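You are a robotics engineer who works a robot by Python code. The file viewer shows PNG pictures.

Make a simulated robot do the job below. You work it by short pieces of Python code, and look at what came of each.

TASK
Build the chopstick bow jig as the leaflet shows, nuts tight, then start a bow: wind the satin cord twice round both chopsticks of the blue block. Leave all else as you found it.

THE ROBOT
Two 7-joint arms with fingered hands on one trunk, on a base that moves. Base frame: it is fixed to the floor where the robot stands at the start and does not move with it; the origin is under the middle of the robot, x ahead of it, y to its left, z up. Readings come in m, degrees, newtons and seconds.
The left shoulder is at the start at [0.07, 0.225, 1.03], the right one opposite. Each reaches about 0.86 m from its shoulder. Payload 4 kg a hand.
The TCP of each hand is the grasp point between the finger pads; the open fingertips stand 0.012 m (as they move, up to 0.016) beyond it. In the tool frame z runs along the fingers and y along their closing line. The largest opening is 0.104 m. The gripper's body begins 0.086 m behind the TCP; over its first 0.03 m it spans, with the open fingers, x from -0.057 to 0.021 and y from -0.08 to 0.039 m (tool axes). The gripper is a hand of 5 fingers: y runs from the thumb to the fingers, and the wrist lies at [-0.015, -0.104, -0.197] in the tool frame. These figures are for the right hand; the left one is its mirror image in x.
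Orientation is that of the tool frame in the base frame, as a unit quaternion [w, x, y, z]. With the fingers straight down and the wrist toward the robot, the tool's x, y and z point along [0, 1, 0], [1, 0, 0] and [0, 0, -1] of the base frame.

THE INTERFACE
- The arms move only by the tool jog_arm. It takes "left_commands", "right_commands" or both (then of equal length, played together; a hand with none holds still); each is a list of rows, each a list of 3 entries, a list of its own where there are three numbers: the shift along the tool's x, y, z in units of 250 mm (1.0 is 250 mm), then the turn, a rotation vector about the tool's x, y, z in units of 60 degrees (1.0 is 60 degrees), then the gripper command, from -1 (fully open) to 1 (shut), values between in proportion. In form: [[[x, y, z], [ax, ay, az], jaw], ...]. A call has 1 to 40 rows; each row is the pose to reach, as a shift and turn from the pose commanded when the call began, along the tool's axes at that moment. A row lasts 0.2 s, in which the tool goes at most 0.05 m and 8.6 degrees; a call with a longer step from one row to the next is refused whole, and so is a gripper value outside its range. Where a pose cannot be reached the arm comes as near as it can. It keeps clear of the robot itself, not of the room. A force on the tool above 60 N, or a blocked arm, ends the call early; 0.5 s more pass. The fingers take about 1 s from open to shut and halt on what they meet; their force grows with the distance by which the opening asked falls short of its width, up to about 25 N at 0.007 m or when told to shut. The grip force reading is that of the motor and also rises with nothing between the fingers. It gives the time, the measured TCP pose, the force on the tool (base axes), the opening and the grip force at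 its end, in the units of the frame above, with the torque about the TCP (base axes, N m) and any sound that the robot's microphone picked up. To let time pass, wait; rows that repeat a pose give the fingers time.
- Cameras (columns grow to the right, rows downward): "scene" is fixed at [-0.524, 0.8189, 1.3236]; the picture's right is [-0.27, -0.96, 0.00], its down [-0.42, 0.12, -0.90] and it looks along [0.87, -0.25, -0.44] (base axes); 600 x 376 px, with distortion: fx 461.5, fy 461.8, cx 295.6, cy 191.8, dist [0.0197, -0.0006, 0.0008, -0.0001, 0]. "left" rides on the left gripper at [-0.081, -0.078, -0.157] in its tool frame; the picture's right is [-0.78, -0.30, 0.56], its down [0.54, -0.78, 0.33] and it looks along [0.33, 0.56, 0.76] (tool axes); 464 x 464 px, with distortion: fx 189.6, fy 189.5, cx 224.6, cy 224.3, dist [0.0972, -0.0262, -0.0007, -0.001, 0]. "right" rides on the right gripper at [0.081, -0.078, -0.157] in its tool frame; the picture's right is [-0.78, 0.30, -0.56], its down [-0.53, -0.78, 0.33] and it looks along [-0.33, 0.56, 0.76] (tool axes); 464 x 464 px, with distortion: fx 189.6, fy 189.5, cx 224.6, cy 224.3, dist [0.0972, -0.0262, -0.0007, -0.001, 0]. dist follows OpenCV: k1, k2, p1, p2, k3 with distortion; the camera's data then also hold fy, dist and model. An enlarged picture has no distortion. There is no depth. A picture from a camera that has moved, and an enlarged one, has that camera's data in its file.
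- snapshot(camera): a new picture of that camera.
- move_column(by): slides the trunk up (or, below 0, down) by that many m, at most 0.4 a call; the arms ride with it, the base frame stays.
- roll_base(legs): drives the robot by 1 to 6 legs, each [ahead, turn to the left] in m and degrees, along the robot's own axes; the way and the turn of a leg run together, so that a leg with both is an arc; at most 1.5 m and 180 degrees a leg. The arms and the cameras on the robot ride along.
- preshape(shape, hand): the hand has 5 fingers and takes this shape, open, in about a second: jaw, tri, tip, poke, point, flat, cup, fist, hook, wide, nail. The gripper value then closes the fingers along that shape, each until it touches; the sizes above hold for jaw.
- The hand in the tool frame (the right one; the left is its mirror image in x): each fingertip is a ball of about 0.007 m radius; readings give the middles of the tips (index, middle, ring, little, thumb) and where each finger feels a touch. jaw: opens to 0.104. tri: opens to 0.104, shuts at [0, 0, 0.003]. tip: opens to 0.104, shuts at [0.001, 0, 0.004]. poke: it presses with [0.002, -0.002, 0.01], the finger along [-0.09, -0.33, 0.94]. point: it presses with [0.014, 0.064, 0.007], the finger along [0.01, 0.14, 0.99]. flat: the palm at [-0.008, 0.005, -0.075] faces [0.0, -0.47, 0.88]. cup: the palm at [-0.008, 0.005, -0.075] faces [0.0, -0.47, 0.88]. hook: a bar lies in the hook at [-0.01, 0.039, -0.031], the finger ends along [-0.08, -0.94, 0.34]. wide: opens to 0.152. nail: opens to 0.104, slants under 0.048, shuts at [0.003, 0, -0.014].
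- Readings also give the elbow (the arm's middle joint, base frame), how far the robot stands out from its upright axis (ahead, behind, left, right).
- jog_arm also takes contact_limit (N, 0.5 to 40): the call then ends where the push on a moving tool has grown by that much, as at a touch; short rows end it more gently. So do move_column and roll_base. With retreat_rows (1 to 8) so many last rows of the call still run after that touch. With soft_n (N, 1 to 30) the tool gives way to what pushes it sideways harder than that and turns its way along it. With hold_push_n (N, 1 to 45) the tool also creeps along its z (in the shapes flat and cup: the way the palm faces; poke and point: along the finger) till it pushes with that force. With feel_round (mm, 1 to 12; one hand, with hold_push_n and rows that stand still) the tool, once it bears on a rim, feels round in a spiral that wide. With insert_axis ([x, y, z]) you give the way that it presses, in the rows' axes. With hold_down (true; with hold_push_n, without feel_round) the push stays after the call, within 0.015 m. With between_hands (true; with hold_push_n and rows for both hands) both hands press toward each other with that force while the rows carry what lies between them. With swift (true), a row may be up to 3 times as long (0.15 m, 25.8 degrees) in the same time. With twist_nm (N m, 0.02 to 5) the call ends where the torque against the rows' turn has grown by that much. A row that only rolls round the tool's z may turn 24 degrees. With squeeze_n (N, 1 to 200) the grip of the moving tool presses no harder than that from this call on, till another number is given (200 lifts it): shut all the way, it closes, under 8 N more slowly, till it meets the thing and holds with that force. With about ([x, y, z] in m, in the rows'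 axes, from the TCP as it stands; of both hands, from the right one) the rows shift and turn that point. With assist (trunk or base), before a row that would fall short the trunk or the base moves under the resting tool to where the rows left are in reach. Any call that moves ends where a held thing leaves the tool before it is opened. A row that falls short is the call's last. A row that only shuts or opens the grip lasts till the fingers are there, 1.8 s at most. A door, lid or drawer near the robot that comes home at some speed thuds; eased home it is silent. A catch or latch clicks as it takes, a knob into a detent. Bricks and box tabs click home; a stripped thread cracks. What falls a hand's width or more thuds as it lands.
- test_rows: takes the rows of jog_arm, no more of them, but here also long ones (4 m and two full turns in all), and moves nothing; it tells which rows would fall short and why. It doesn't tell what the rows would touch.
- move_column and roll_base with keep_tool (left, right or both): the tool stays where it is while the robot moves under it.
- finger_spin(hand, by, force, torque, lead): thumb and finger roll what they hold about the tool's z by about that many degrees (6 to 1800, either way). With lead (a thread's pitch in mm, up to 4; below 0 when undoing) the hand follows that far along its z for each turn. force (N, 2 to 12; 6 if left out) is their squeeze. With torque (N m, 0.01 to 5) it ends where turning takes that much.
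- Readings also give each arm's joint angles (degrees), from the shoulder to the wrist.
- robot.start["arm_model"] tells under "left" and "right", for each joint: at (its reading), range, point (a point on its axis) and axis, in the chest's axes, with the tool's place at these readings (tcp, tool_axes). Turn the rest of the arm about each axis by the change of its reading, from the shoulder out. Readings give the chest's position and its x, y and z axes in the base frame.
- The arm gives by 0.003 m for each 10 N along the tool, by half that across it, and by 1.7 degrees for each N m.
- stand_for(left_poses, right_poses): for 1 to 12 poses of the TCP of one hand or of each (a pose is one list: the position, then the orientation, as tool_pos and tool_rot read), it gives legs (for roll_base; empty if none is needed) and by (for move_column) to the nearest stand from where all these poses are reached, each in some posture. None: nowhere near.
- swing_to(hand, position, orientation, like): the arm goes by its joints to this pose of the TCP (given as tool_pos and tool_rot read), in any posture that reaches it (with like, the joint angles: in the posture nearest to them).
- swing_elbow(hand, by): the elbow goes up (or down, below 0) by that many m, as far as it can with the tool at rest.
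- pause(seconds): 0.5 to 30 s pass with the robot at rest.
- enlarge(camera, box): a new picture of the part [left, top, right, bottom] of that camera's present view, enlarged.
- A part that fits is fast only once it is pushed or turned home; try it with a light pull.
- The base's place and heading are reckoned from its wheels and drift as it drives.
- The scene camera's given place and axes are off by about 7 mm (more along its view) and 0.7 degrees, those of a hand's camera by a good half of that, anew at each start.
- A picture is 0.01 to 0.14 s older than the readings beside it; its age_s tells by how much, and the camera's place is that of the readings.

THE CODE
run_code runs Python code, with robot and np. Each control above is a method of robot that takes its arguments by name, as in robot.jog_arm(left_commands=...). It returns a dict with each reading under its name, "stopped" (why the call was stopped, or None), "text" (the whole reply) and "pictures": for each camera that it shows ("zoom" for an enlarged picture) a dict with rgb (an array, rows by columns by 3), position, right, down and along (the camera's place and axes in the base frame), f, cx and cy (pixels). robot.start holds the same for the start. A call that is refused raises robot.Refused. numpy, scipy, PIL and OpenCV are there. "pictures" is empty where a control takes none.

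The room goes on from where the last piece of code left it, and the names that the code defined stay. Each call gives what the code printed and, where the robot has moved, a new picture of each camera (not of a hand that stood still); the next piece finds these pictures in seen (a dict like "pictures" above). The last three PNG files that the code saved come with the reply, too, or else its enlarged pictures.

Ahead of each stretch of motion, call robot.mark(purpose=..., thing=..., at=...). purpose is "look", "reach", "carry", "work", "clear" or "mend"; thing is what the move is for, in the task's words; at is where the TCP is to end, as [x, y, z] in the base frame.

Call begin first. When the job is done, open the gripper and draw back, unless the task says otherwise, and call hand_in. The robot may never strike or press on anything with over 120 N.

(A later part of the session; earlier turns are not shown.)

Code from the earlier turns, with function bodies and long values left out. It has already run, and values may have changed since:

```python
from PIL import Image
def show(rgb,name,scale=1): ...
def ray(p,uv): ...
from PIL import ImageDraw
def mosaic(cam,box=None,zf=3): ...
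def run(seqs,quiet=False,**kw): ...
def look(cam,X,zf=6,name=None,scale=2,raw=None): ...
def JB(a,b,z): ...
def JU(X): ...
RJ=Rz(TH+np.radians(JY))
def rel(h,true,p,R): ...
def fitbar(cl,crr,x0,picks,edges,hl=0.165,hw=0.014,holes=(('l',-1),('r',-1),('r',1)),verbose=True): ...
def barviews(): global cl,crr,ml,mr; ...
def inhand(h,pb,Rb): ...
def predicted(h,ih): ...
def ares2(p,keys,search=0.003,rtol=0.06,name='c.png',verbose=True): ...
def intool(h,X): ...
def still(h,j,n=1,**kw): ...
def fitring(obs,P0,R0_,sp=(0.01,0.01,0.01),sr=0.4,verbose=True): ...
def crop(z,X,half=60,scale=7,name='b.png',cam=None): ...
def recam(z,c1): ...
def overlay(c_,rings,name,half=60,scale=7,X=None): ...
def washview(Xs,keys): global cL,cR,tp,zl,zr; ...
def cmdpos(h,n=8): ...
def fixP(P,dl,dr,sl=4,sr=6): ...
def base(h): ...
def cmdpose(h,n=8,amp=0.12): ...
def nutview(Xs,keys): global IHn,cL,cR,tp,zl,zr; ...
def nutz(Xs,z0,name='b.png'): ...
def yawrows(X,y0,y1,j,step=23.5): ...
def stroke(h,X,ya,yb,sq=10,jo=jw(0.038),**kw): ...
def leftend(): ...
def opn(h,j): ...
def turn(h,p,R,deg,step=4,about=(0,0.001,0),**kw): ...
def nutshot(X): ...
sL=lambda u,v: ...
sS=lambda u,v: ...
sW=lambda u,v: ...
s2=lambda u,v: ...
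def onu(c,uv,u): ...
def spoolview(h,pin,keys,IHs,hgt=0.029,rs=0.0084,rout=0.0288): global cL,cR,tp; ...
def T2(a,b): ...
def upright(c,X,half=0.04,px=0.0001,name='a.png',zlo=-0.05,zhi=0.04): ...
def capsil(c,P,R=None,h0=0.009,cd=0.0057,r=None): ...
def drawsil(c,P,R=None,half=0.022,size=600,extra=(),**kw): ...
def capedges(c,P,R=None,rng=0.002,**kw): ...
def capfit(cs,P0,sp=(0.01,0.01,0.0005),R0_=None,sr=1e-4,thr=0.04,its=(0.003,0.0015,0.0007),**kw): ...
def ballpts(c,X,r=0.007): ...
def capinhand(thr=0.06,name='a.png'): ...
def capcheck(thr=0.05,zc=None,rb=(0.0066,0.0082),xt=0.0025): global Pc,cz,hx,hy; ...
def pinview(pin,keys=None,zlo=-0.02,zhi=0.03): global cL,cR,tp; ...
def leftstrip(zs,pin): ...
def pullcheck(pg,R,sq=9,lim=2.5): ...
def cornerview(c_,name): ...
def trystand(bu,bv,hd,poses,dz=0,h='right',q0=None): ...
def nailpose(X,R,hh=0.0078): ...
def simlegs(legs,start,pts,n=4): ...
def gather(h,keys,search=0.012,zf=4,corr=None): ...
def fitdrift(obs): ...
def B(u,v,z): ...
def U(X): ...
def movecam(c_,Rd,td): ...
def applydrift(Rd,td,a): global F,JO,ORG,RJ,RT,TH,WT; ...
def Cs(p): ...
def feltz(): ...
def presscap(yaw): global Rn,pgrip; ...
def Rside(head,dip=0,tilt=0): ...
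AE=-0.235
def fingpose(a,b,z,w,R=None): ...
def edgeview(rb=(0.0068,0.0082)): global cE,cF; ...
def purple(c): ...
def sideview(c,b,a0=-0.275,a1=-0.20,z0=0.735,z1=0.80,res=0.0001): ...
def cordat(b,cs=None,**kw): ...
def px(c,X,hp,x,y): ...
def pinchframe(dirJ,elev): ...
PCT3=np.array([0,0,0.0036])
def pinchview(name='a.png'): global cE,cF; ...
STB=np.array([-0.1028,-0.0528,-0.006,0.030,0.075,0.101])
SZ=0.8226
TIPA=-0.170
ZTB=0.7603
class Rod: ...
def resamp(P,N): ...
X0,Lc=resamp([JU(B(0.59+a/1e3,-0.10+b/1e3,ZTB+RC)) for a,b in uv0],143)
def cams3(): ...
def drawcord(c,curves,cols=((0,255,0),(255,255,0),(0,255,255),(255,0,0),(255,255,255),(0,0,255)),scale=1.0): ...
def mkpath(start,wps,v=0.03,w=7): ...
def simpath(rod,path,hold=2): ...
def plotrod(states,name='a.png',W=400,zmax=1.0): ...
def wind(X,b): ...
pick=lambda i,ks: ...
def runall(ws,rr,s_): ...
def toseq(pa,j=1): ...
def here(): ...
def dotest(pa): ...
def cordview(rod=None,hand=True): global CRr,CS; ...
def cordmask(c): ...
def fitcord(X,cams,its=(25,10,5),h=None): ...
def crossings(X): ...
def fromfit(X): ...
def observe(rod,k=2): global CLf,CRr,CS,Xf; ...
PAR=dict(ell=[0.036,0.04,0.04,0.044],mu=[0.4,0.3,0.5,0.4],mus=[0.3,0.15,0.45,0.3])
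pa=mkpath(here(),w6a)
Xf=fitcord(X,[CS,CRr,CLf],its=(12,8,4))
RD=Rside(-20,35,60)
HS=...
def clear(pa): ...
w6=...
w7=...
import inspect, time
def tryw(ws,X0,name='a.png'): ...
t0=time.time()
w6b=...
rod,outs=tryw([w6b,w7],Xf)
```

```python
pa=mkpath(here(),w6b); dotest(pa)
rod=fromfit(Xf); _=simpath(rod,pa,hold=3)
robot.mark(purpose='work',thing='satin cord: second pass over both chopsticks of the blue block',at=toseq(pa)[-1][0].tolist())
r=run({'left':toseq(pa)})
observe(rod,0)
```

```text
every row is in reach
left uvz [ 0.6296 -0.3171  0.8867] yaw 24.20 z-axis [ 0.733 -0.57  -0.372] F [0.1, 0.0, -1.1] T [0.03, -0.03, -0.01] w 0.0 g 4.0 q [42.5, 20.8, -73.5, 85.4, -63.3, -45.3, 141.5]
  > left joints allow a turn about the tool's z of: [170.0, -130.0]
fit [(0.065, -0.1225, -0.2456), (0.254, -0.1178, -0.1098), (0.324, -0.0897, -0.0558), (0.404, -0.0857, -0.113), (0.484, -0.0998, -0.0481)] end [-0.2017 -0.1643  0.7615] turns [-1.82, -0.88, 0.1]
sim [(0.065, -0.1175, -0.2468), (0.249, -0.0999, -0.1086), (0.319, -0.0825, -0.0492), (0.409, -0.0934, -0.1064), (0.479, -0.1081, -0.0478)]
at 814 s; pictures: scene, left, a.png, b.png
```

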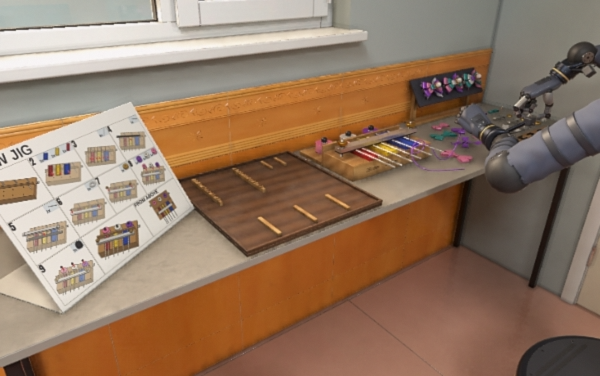

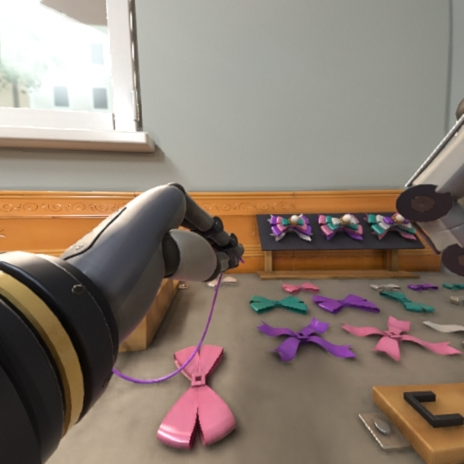

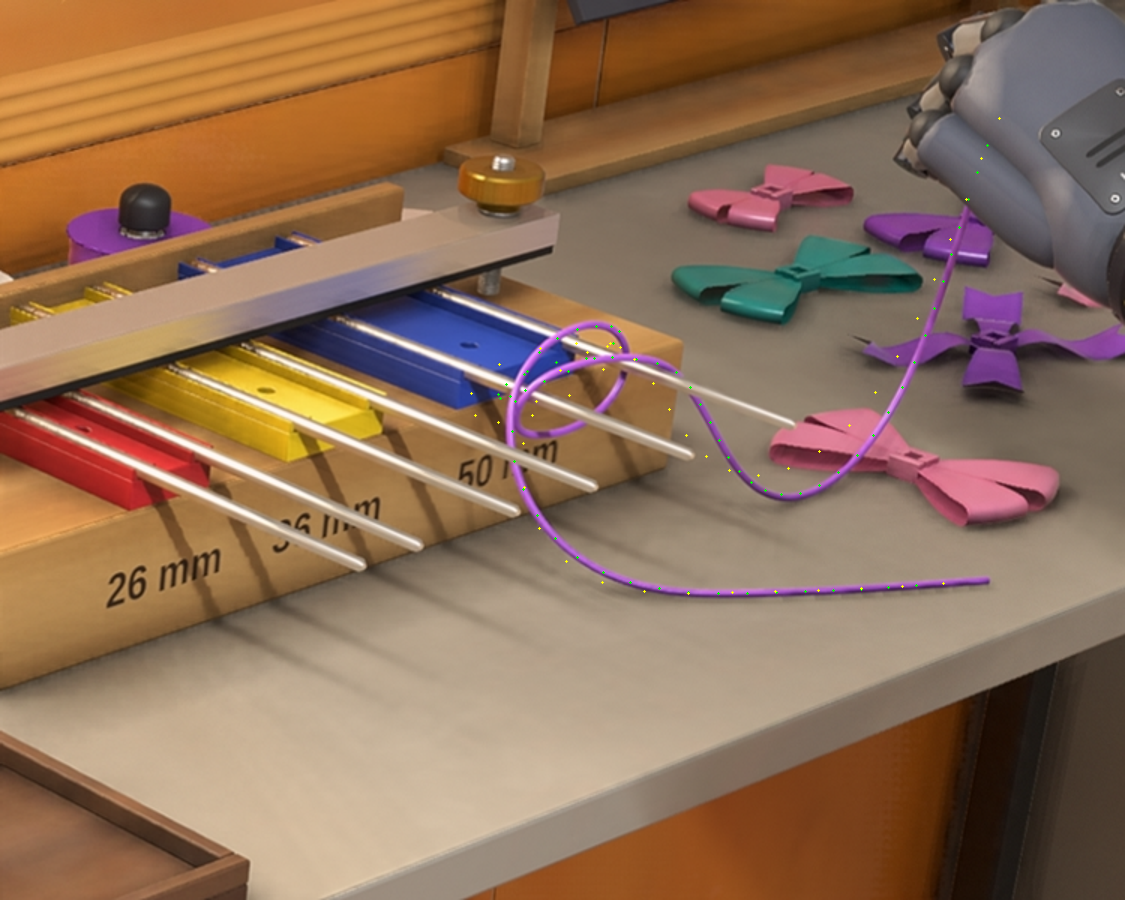

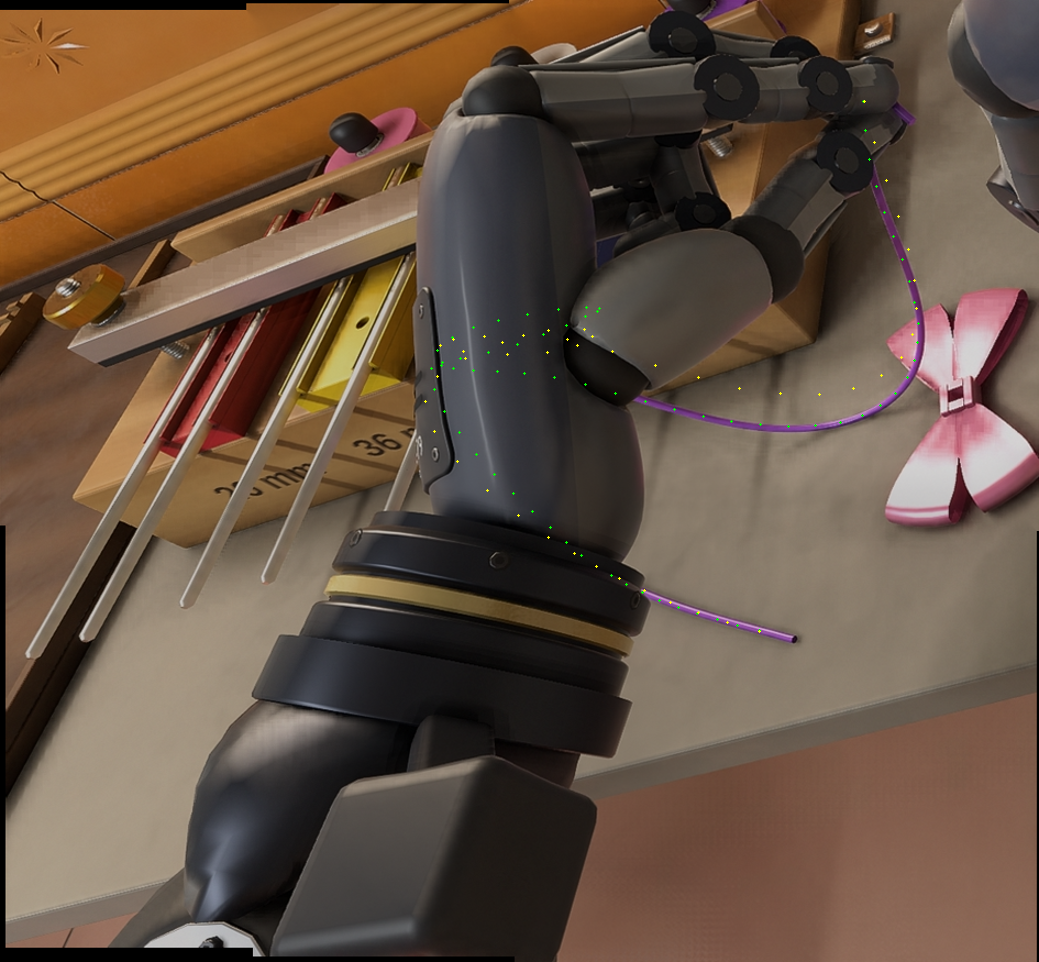

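```python
c=Cs(look('scene',JB(-0.11,-0.09,0.81),6))
im=Image.fromarray(np.asarray(c['rgb']).astype(np.uint8)); print(im.size)
show(c['rgb'],'a.png',2.2)
```

```text
(600, 377)
at 814 s; pictures: a.png
```

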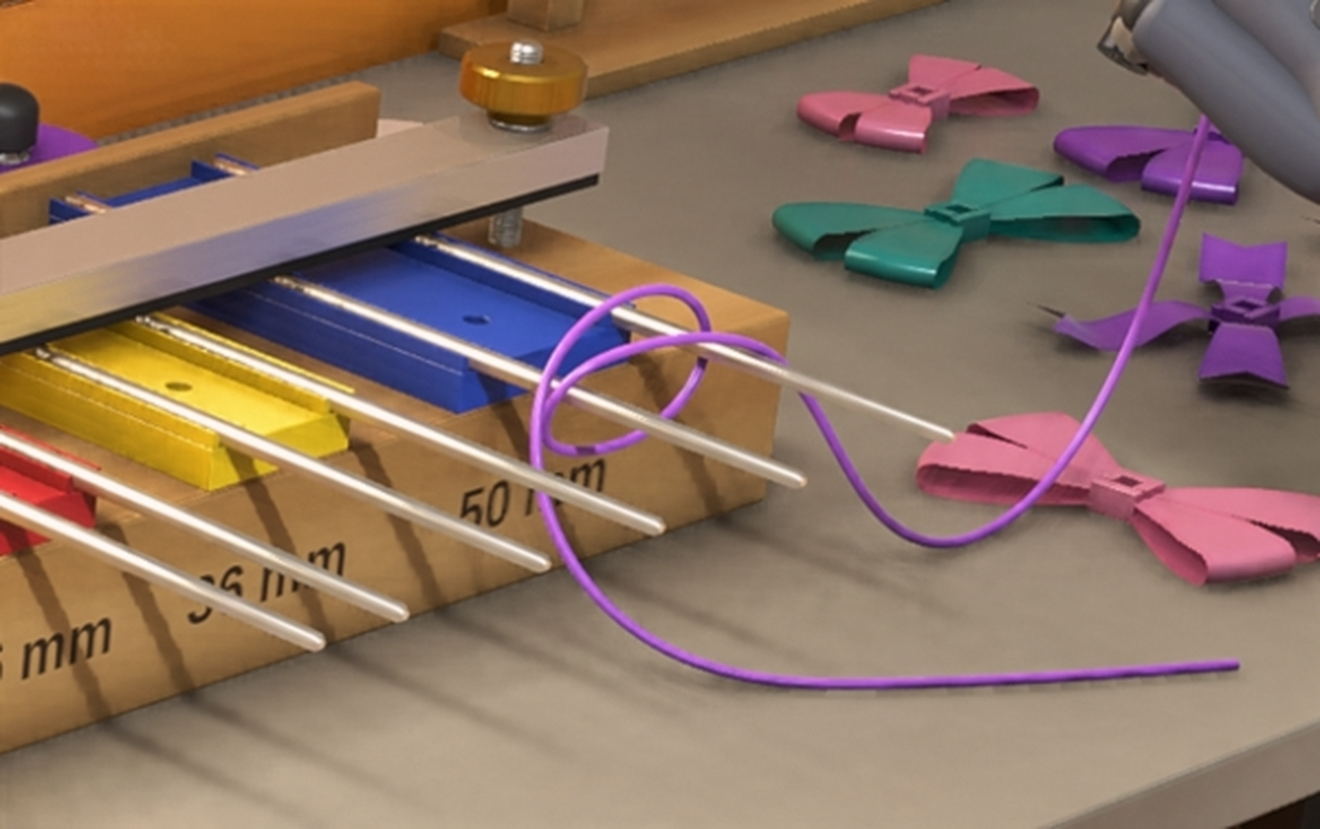

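```python
def onb(c,uv,b):
    o,d=ray(c,uv); o=JU(o); d=RJ.T@d; return o+d*(b-o[1])/d[1]
for nm,uv,b in [('2nd left',(557,392),-0.049),('1st left',(545,380),-0.048),('1st right',(707,338),-0.1065),('2nd right',(778,360),-0.106)]:
    print(nm,np.round(onb(c,np.array(uv)/2.2,b),4))
Xs=rod.x[0].copy(); s=np.arange(len(Xs))*Lc/142
da=np.interp(s,[0,0.065,0.15,0.25,0.32,0.41,0.48,0.55,0.71],[0,-0.005,-0.018,-0.018,-0.021,-0.004,0.009,0.004,0])
from scipy.ndimage import gaussian_filter1d
Xs[:,0]+=gaussian_filter1d(da,3,mode='nearest')
show(drawcord(CS,[Xs[::2]],scale=1.5),'a.png'); print(crossings(Xs))
_,outs=tryw([w7],Xs)
```

```text
2nd left [-0.1028 -0.049   0.8241]
1st left [-0.0998 -0.048   0.8263]
1st right [-0.0984 -0.1065  0.8234]
2nd right [-0.1195 -0.106   0.8245]
[(0.065, -0.1231, -0.2468), (0.249, -0.1182, -0.1086), (0.319, -0.1018, -0.0492), (0.409, -0.0971, -0.1064), (0.479, -0.1007, -0.0478)]
21 rows; clear [0.024 0.016 0.044 0.077]
   [(0.249, -0.1205, -0.1066), (0.319, -0.1053, -0.0489), (0.414, -0.0974, -0.1065), (0.484, -0.1091, -0.0484)] [-2.36, -2.39, -0.39]
   [(0.244, -0.131, -0.1066), (0.314, -0.1036, -0.0488), (0.429, -0.1005, -0.1068), (0.499, -0.1207, -0.0484)] [-2.35, -2.39, -0.39]
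   [(0.249, -0.1165, -0.1065), (0.319, -0.1056, -0.0492), (0.414, -0.0974, -0.1063), (0.484, -0.1074, -0.0484)] [-2.35, -2.39, -0.39]
   [(0.234, -0.1235, -0.1063), (0.309, -0.0994, -0.0487), (0.424, -0.0953, -0.1068), (0.499, -0.1172, -0.0483)] [-2.35, -2.39, -0.39]
at 814 s; pictures: a.png
```

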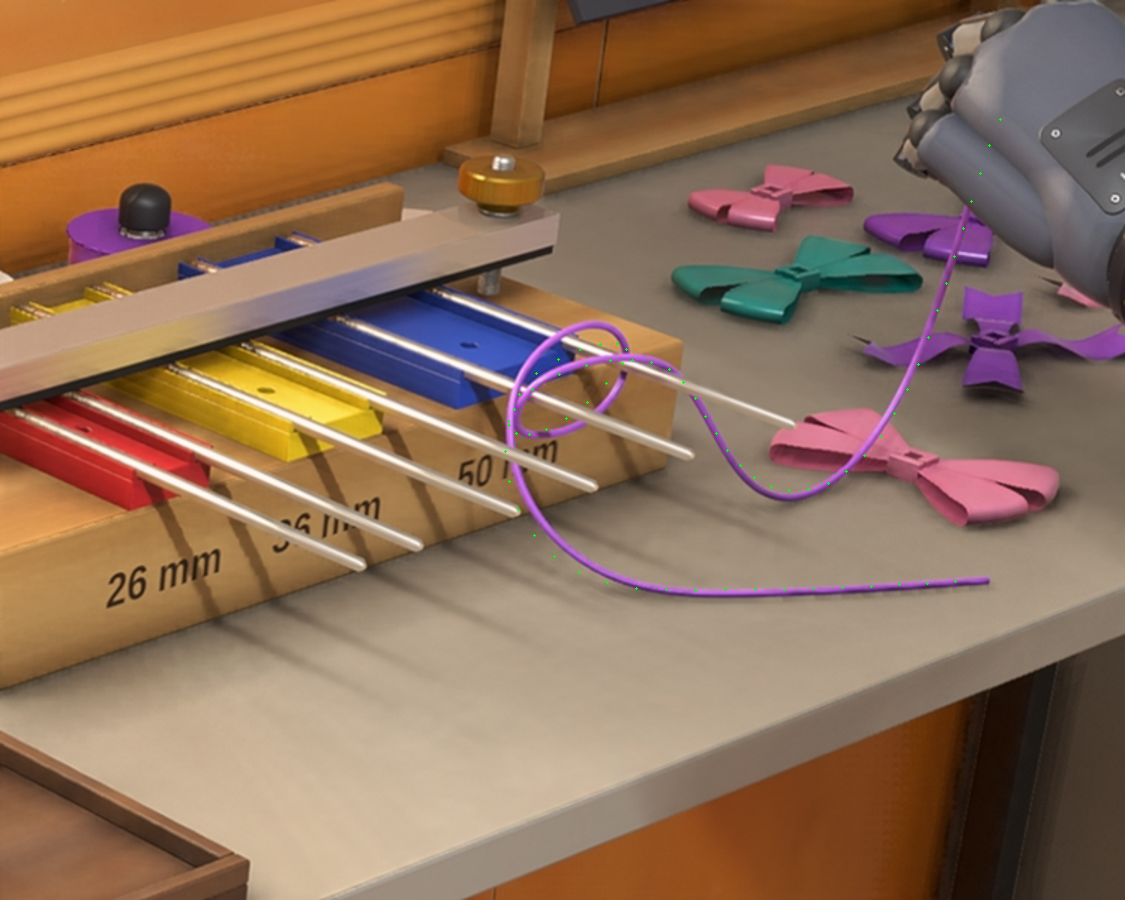

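```python
def drawX(Xs_,name='a.png',S=1500):
    cols=[(200,0,200),(0,150,0),(0,0,255),(255,100,0)]; ims=[]
    for X4 in Xs_:
        im=Image.new('RGB',(int(0.5*S),int(0.22*S)+int(0.2*S)),'white'); d=ImageDraw.Draw(im)
        ft=lambda a,b:((0.2-b)*S,(-0.05-a)*S); ff=lambda b,z:((0.2-b)*S,0.22*S+(0.94-z)*S)
        d.line([ft(AE,0.2),ft(AE,-0.3)],fill='gray'); d.line([ft(-0.074,0.168),ft(-0.074,-0.168)],fill='brown'); d.line([ff(0.2,ZTB),ff(-0.3,ZTB)],fill='gray')
        d.rectangle([ft(-0.078,-0.205),ft(-0.178,-0.265)],outline='pink')
        for b in STB:
            d.line([ft(-0.05,b),ft(TIPA,b)],fill='gray',width=5); x,y=ff(b,SZ); d.ellipse([x-4,y-4,x+4,y+4],fill='black')
        for X,col in zip(X4,cols):
            d.line([ft(p[0],p[1]) for p in X],fill=col,width=2); d.line([ff(p[1],p[2]) for p in X],fill=col,width=2)
        ims.append(np.asarray(im))
    if len(ims)%2: ims.append(np.zeros_like(ims[0])+255)
    show(np.vstack([np.hstack(ims[i:i+2]) for i in range(0,len(ims),2)]),name)
rd=fromfit(Xs); pa=mkpath(here(),w7); rec=simpath(rd,pa,hold=3); held=rd.x.copy()
rd.free(2.0)
for k in range(4): print(crossings(rd.x[k]),[round(wind(rd.x[k],b),2) for b in STB[:3]], rd.x[k][0])
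drawX([rec[8],rec[14],held,rd.x])
```

```text
[(0.249, -0.118, -0.1069), (0.319, -0.1049, -0.0491), (0.414, -0.0976, -0.1067), (0.484, -0.1088, -0.0484)] [-2.33, -2.36, -0.35] [-0.2064  0.0848  0.7615]
[(0.244, -0.1278, -0.1074), (0.314, -0.1067, -0.0486), (0.429, -0.0998, -0.1068), (0.499, -0.1212, -0.0484)] [-2.32, -2.35, -0.34] [-0.2025  0.0776  0.7615]
[(0.249, -0.117, -0.107), (0.319, -0.1049, -0.0491), (0.414, -0.0975, -0.1063), (0.484, -0.1069, -0.0485)] [-2.33, -2.35, -0.35] [-0.2072  0.0817  0.7615]
[(0.234, -0.1221, -0.1075), (0.304, -0.1001, -0.0487), (0.424, -0.0941, -0.107), (0.499, -0.1181, -0.0483)] [-2.32, -2.34, -0.33] [-0.1955  0.065   0.7615]
at 814 s; pictures: a.png
```

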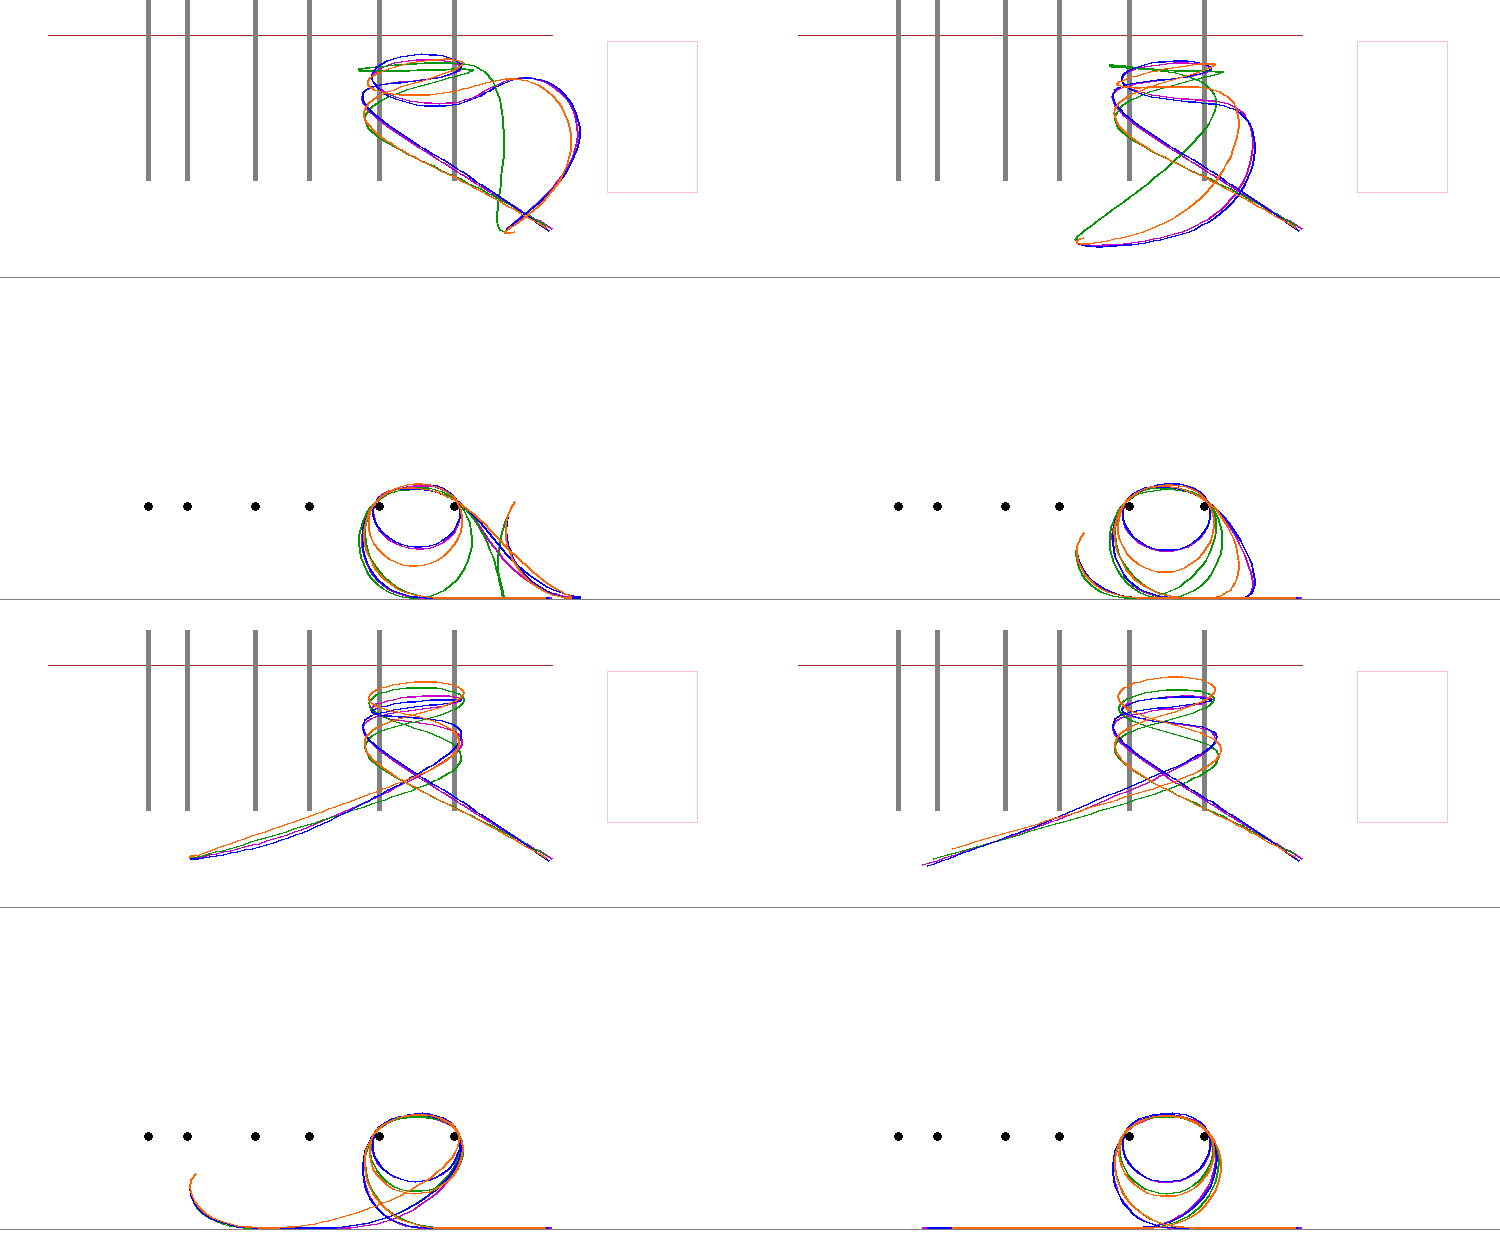

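```python
pa=mkpath(here(),w7); dotest(pa); print(clear(pa))
rod=fromfit(Xs); _=simpath(rod,pa,hold=3)
robot.mark(purpose='work',thing='satin cord: close the second turn under both chopsticks of the blue block',at=toseq(pa)[-1][0].tolist())
r=run({'left':toseq(pa)})
observe(rod,0)
```

```text
every row is in reach
[0.024 0.016 0.044 0.077]
left uvz [0.5414 0.0171 0.7962] yaw 25.30 z-axis [ 0.77  -0.282 -0.572] F [0.5, -0.7, 0.1] T [-0.04, 0.0, -0.01] w 0.0 g 3.4 q [26.9, 62.6, -71.4, 100.3, -66.8, -48.6, 156.5]
  > left joints allow a turn about the tool's z of: [130.0, -190.0]
fit [(0.249, -0.1285, -0.1061), (0.324, -0.1013, -0.0472), (0.409, -0.0974, -0.1049), (0.484, -0.1007, -0.0461)] end [-0.2118 -0.1542  0.7609] turns [-2.34, -2.38, -0.39]
sim [(0.249, -0.1205, -0.1066), (0.319, -0.1053, -0.0489), (0.414, -0.0974, -0.1065), (0.484, -0.1091, -0.0484)]
at 819 s; pictures: scene, left, a.png, b.png
```

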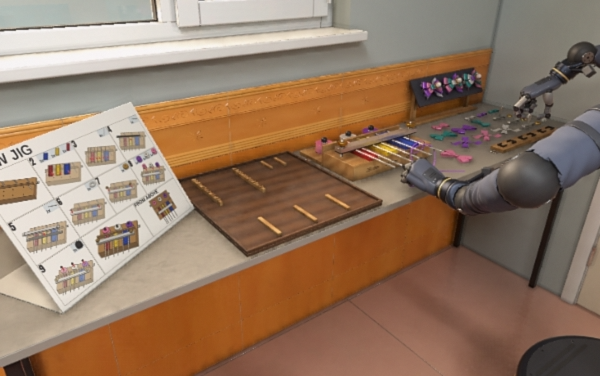

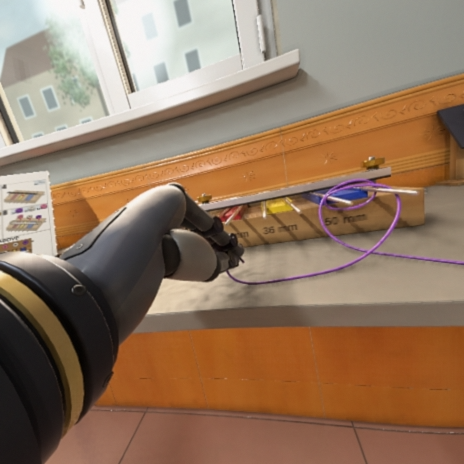

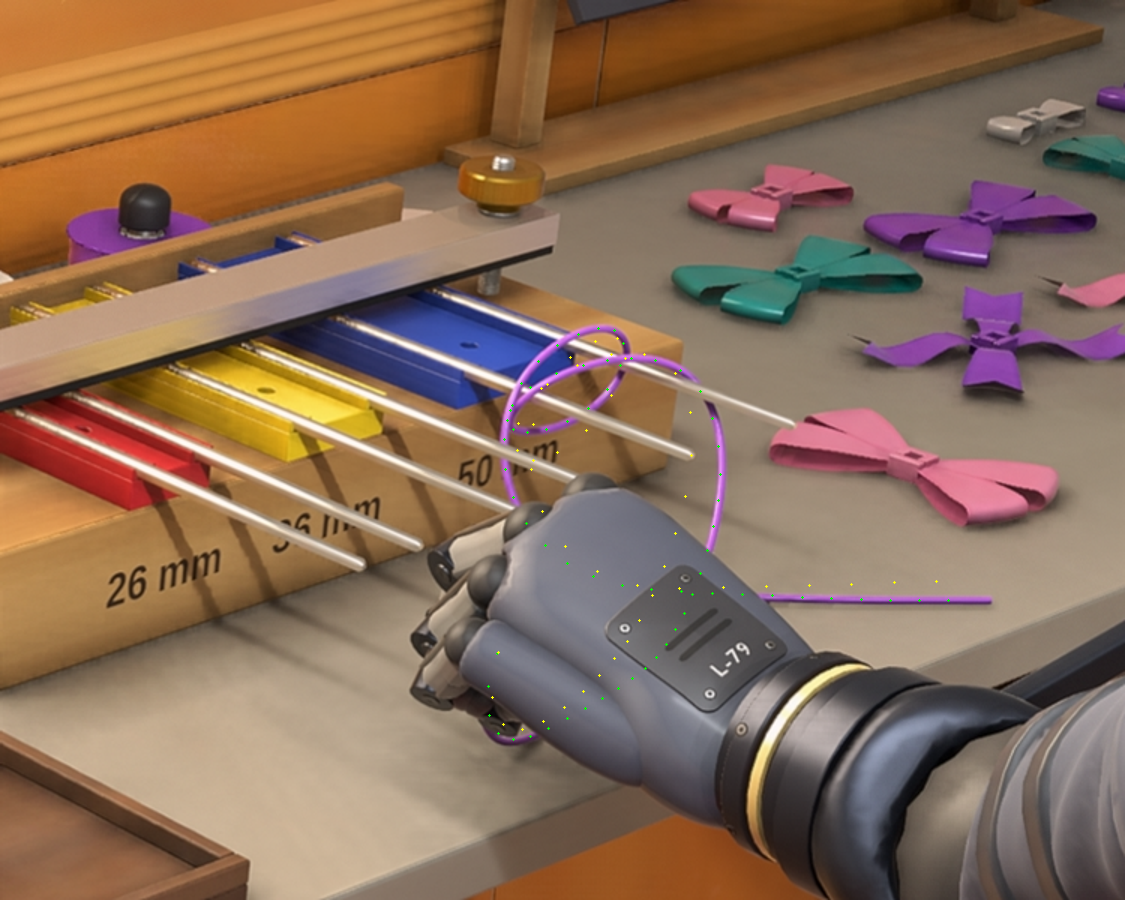

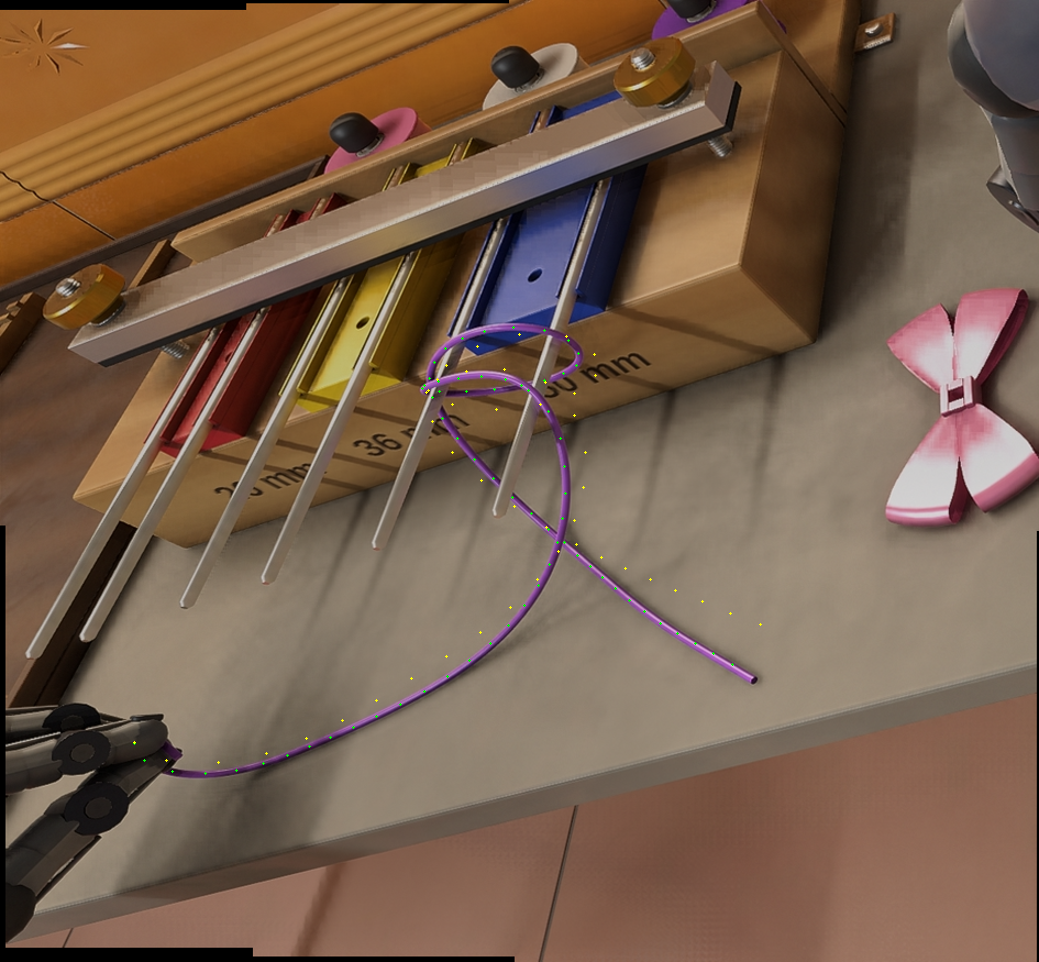

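```python
def onz(c,uv,z):
    o,d=ray(c,uv); o=JU(o); d=RJ.T@d; return o+d*(z-o[2])/d[2]
cT=Cs(mosaic('scene',[290,120,420,225],5)); show(cT['rgb'],'b.png',1.3); print(cT['rgb'].shape)
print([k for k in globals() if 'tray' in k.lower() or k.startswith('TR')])
def metrics(X,bc=-0.0778):
    t=np.unwrap(np.arctan2(X[:,2]-SZ,X[:,1]-bc)); dt=np.diff(t)/2/np.pi; M=(X[1:]+X[:-1])/2; r_=np.hypot(M[:,1]-bc,M[:,2]-SZ); ins=M[:,0]>TIPA
    return [round(-x,2) for x in (dt.sum(),dt[ins].sum(),dt[ins&(r_<0.08)].sum(),dt[ins&(r_<0.06)].sum(),dt[ins&(r_<0.045)].sum())]
print('now',metrics(Xf))
rd0=fromfit(Xf); rd0.free(2.0); print('let go now',[metrics(x) for x in rd0.x])
w8=[(-0.195,0.12,0.797,RD,0.018),(-0.165,0.138,0.797,RD,0.015),(-0.13,0.135,0.795,RD,0.015)]
pa=mkpath(here(),w8); print(len(pa),clear(pa)); dotest(pa)
rd=fromfit(Xf); rec=simpath(rd,pa,hold=3); held=rd.x.copy(); rd.free(2.0)
for k in range(4): print(crossings(rd.x[k]),metrics(rd.x[k]),rd.x[k][-1])
drawX([[Xf],rd0.x,held,rd.x])
```

```text
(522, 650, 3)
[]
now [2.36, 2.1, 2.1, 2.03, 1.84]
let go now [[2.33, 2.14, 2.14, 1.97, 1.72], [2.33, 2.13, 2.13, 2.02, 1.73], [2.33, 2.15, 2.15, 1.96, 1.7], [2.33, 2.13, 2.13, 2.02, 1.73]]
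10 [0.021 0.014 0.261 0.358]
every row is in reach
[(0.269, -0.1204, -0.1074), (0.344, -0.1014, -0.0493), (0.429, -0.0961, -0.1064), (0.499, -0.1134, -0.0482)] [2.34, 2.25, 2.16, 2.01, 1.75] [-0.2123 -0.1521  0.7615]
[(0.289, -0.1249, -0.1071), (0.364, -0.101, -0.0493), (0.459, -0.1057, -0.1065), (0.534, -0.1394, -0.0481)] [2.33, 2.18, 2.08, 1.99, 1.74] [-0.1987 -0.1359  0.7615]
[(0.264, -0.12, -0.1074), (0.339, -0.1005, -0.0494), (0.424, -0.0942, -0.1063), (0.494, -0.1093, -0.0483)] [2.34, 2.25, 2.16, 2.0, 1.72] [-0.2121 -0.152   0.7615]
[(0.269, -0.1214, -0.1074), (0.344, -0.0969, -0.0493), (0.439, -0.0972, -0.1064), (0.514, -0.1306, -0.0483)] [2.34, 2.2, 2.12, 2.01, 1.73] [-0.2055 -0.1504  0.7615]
at 819 s; pictures: scene, b.png, a.png
```

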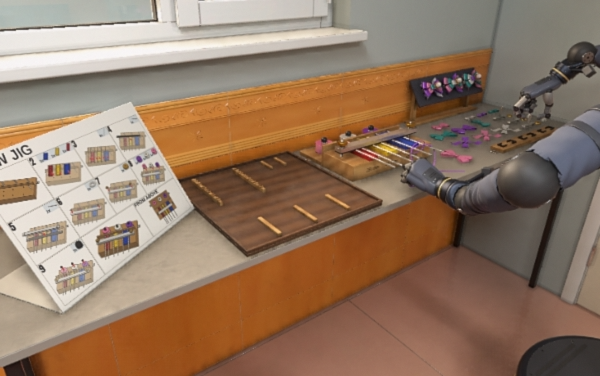

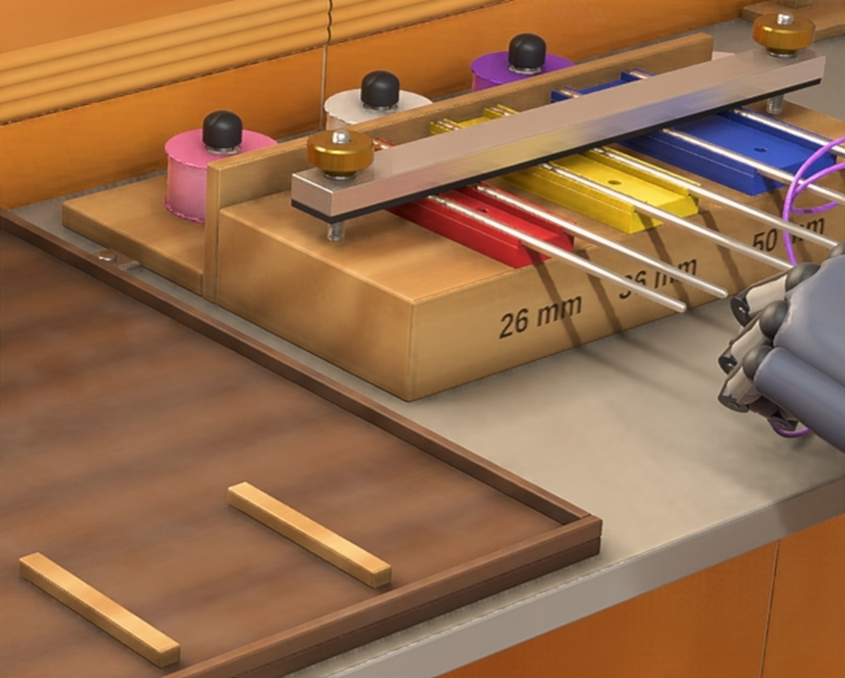

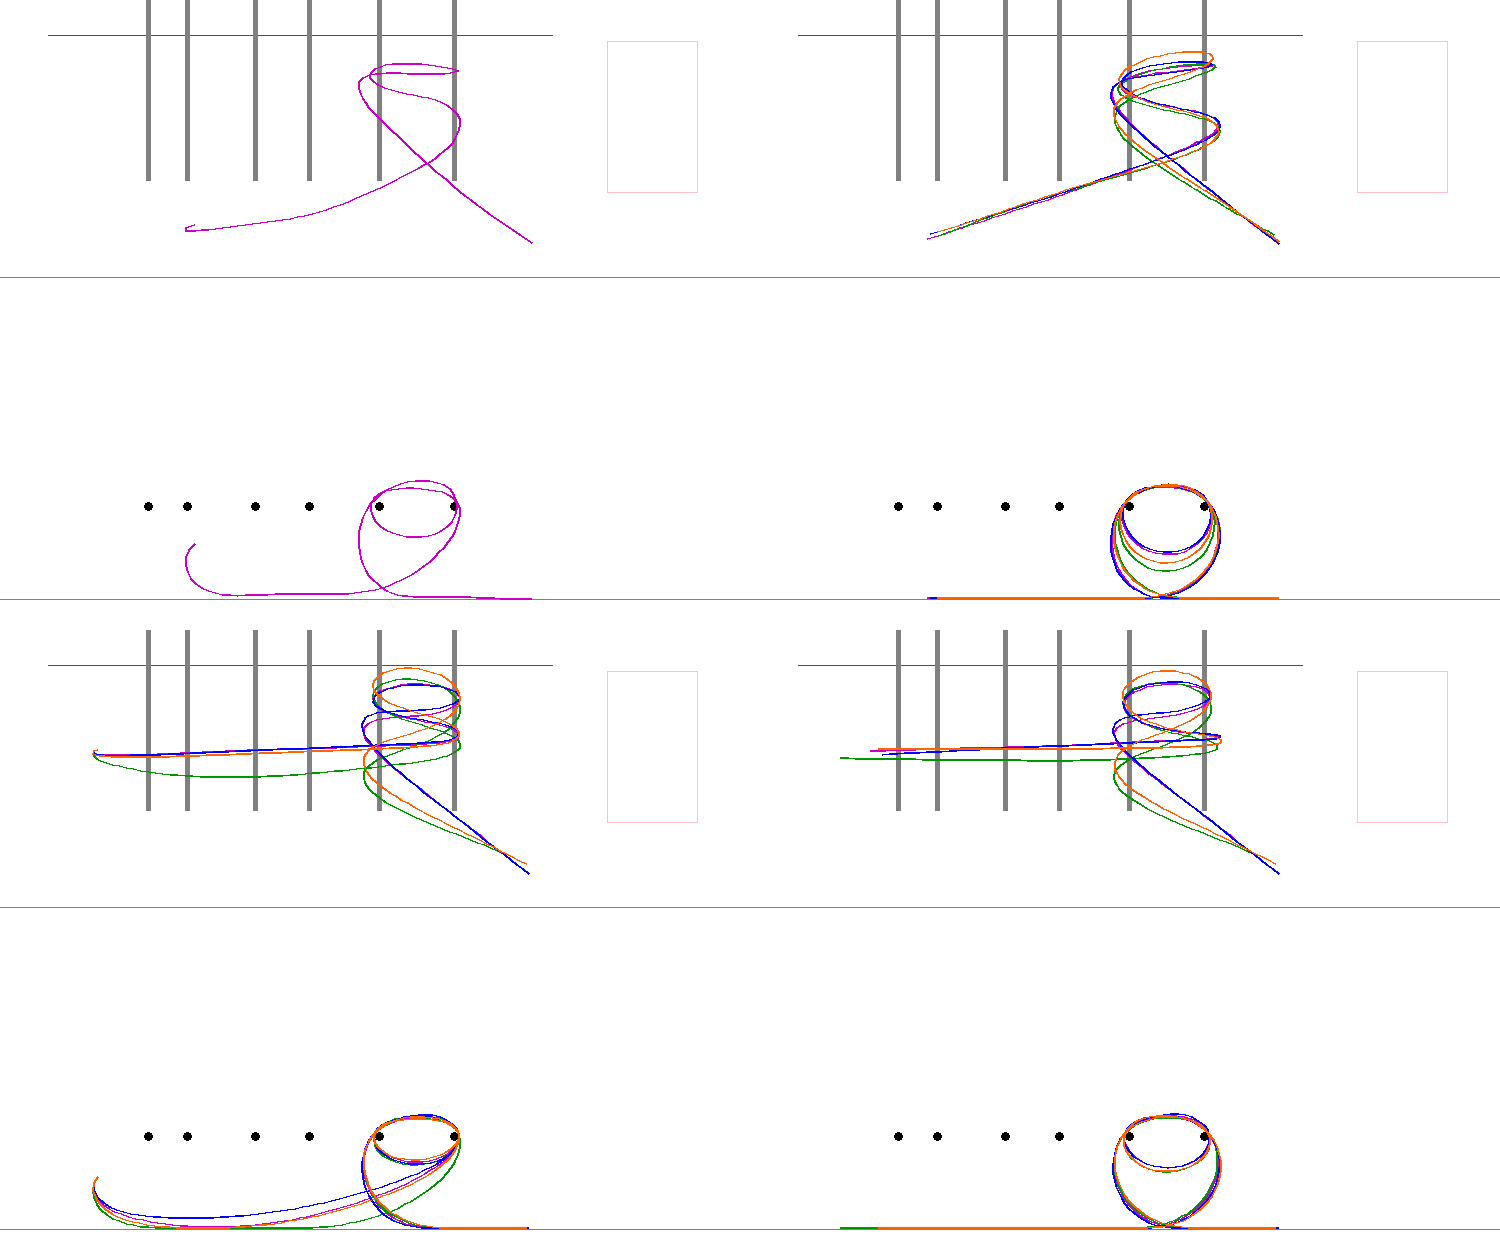

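```python
cb=onz(cT,np.array([600,553])/1.3,ZTB); print('corner bottom',cb)
o,d=ray(cT,np.array([602,520])/1.3); o=JU(o); d=RJ.T@d; t=np.dot(cb[:2]-o[:2],d[:2])/np.dot(d[:2],d[:2]); ct=o+t*d; print('corner top',ct)
far=onz(cT,np.array([8,210])/1.3,ct[2]); print('far rim',far)
print('base corner',onz(cT,np.array([409,401])/1.3,ZTB), 'red tip',onz(cT,np.array([685,308])/1.3,SZ))
def cleartray(pa):
    out=[]
    for p,R in pa:
        Pn=p+(HS[:,:3]-PCT3)@(RJ.T@R).T; r_=HS[:,3]
        br=np.interp(Pn[:,0],[ct[0],far[0]],[ct[1],far[1]])
        dtr=np.sqrt(np.maximum(br-Pn[:,1],0)**2+np.maximum(Pn[:,2]-ct[2],0)**2+np.maximum(ct[0]-Pn[:,0],0)**2)-r_
        dbs=np.sqrt(np.maximum(-0.074-Pn[:,0],0)**2+np.maximum(Pn[:,2]-0.823,0)**2+np.maximum(Pn[:,1]-0.168,0)**2)-r_
        out.append([dtr.min(),dbs.min()])
    return np.round(np.min(out,0),3)
print(cleartray(pa)); print(np.round(HS,3))
p,R=pa[-1]; print(np.round(p+(HS[:,:3]-PCT3)@(RJ.T@R).T,3))
print(r['text'])
```

```text
corner bottom [-0.2252  0.2003  0.7603]
corner top [-0.2248  0.2006  0.7752]
far rim [0.1872 0.198  0.7752]
base corner [-0.0734  0.1651  0.7603] red tip [-0.1691  0.0997  0.8226]
[0.027 0.045]
[[-0.008  0.     0.003  0.008]
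 [ 0.009  0.003  0.004  0.008]
 [ 0.    -0.006  0.003  0.009]
 [-0.008  0.012 -0.014  0.009]
 [ 0.009  0.016 -0.014  0.009]
 [-0.01   0.028 -0.04   0.01 ]
 [ 0.009  0.032 -0.042  0.01 ]
 [ 0.027  0.025 -0.04   0.01 ]
 [ 0.027  0.    -0.042  0.01 ]
 [ 0.045  0.022 -0.05   0.01 ]
 [ 0.04   0.    -0.05   0.01 ]
 [ 0.047  0.018 -0.075  0.013]
 [-0.01   0.027 -0.08   0.013]
 [ 0.02   0.027 -0.085  0.013]
 [ 0.04  -0.01  -0.1    0.02 ]
 [ 0.035 -0.04  -0.12   0.022]
 [ 0.    -0.028 -0.012  0.01 ]
 [-0.003 -0.042 -0.045  0.014]
 [-0.005 -0.035 -0.075  0.02 ]
 [ 0.015 -0.06  -0.145  0.038]
 [ 0.015 -0.104 -0.197  0.045]
 [-0.081 -0.078 -0.157  0.03 ]]
[[-0.131  0.128  0.799]
 [-0.127  0.144  0.793]
 [-0.134  0.133  0.791]
 [-0.136  0.136  0.817]
 [-0.133  0.153  0.813]
 [-0.146  0.147  0.844]
 [-0.144  0.166  0.84 ]
 [-0.146  0.18   0.827]
 [-0.164  0.173  0.81 ]
 [-0.155  0.198  0.823]
 [-0.169  0.187  0.809]
 [-0.176  0.206  0.834]
 [-0.177  0.158  0.866]
 [-0.179  0.187  0.857]
 [-0.214  0.199  0.831]
 [-0.249  0.192  0.823]
 [-0.16   0.132  0.784]
 [-0.194  0.135  0.794]
 [-0.213  0.144  0.817]
 [-0.281  0.175  0.832]
 [-0.349  0.178  0.83 ]
 [-0.307  0.086  0.865]]
time_s: 818.7
left_tool_pos: [0.5027, 0.2003, 0.7962]
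left_tool_rot: [0.402, 0.446, 0.766, 0.229]
left_ft_force: [0.5, -0.7, 0.1]
left_wrist_torque: [-0.04, 0.0, -0.01]
left_width: 0.0
left_grasp_force: 3.4
left_shape: tri
left_fingertips: [[-0.0075, 0.0013, 0.0039], [0.0088, 0.0029, 0.0039], [0.0244, -0.0051, -0.0628], [0.0367, -0.0073, -0.0683], [0.0008, -0.0053, 0.0034]]
left_joint angles: [26.9, 62.6, -71.4, 100.3, -66.8, -48.6, 156.5]
left_elbow: [0.0428, 0.2515, 1.0053]
right_tool_pos: [0.6069, -0.2444, 0.8914]
right_tool_rot: [0.001, 0.17, 0.985, -0.001]
right_ft_force: [-0.8, -0.2, -0.1]
right_wrist_torque: [0.01, -0.03, 0.0]
right_width: 0.0303
right_grasp_force: 0.1
right_shape: nail
right_fingertips: [[0.0017, 0.0229, -0.0141], [-0.009, -0.0042, -0.0471], [-0.0251, -0.0075, -0.0559], [-0.0359, -0.0079, -0.0617], [0.0016, -0.0228, -0.015]]
right_joint angles: [61.5, 53.4, -65.8, 111.9, 72.2, -59.8, 4.1]
right_elbow: [0.4814, -0.6388, 1.06]
left joints allow a turn about the tool's z of: [130.0, -190.0]
trunk travel left (down, up): [-0.645, 0.295]
robot x, y, heading: [0.0781, -0.28, 19.9]
stands out: [0.586, 0.27, 0.582, 0.555]
chest position: [0.0744, -0.2784, 1.1505]
chest axes: [[0.9389, 0.3441, -0.0001], [-0.3441, 0.9389, 0.0], [0.0001, 0.0001, 1.0]]
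at 819 s; pictures: none, as the robot has not moved
```

```python
pa=mkpath(here(),w8)
rod=fromfit(Xf); _=simpath(rod,pa,hold=3)
robot.mark(purpose='work',thing='satin cord: draw the two turns snug and lay the tail under the chopsticks',at=toseq(pa)[-1][0].tolist())
r=run({'left':toseq(pa)})
observe(rod,2); print(metrics(Xf))
```

```text
left uvz [0.6113 0.0852 0.7979] yaw 25.30 z-axis [ 0.77  -0.282 -0.572] F [-0.2, -0.5, 0.6] T [-0.02, 0.0, -0.02] w 0.0 g 3.7 q [33.9, 59.6, -70.1, 82.1, -76.6, -37.0, 173.0]
  > left joints allow a turn about the tool's z of: [0.0, -260.0]
fit [(0.269, -0.1207, -0.1056), (0.339, -0.0945, -0.049), (0.424, -0.0955, -0.1055), (0.494, -0.119, -0.046)] end [-0.2139 -0.1549  0.7617] turns [-2.34, -2.39, -0.41]
sim [(0.269, -0.1187, -0.1063), (0.344, -0.098, -0.0492), (0.419, -0.0951, -0.1063), (0.489, -0.1066, -0.0481)]
[2.37, 2.27, 2.22, 2.15, 1.99]
at 821 s; pictures: scene, left, a.png, b.png
```

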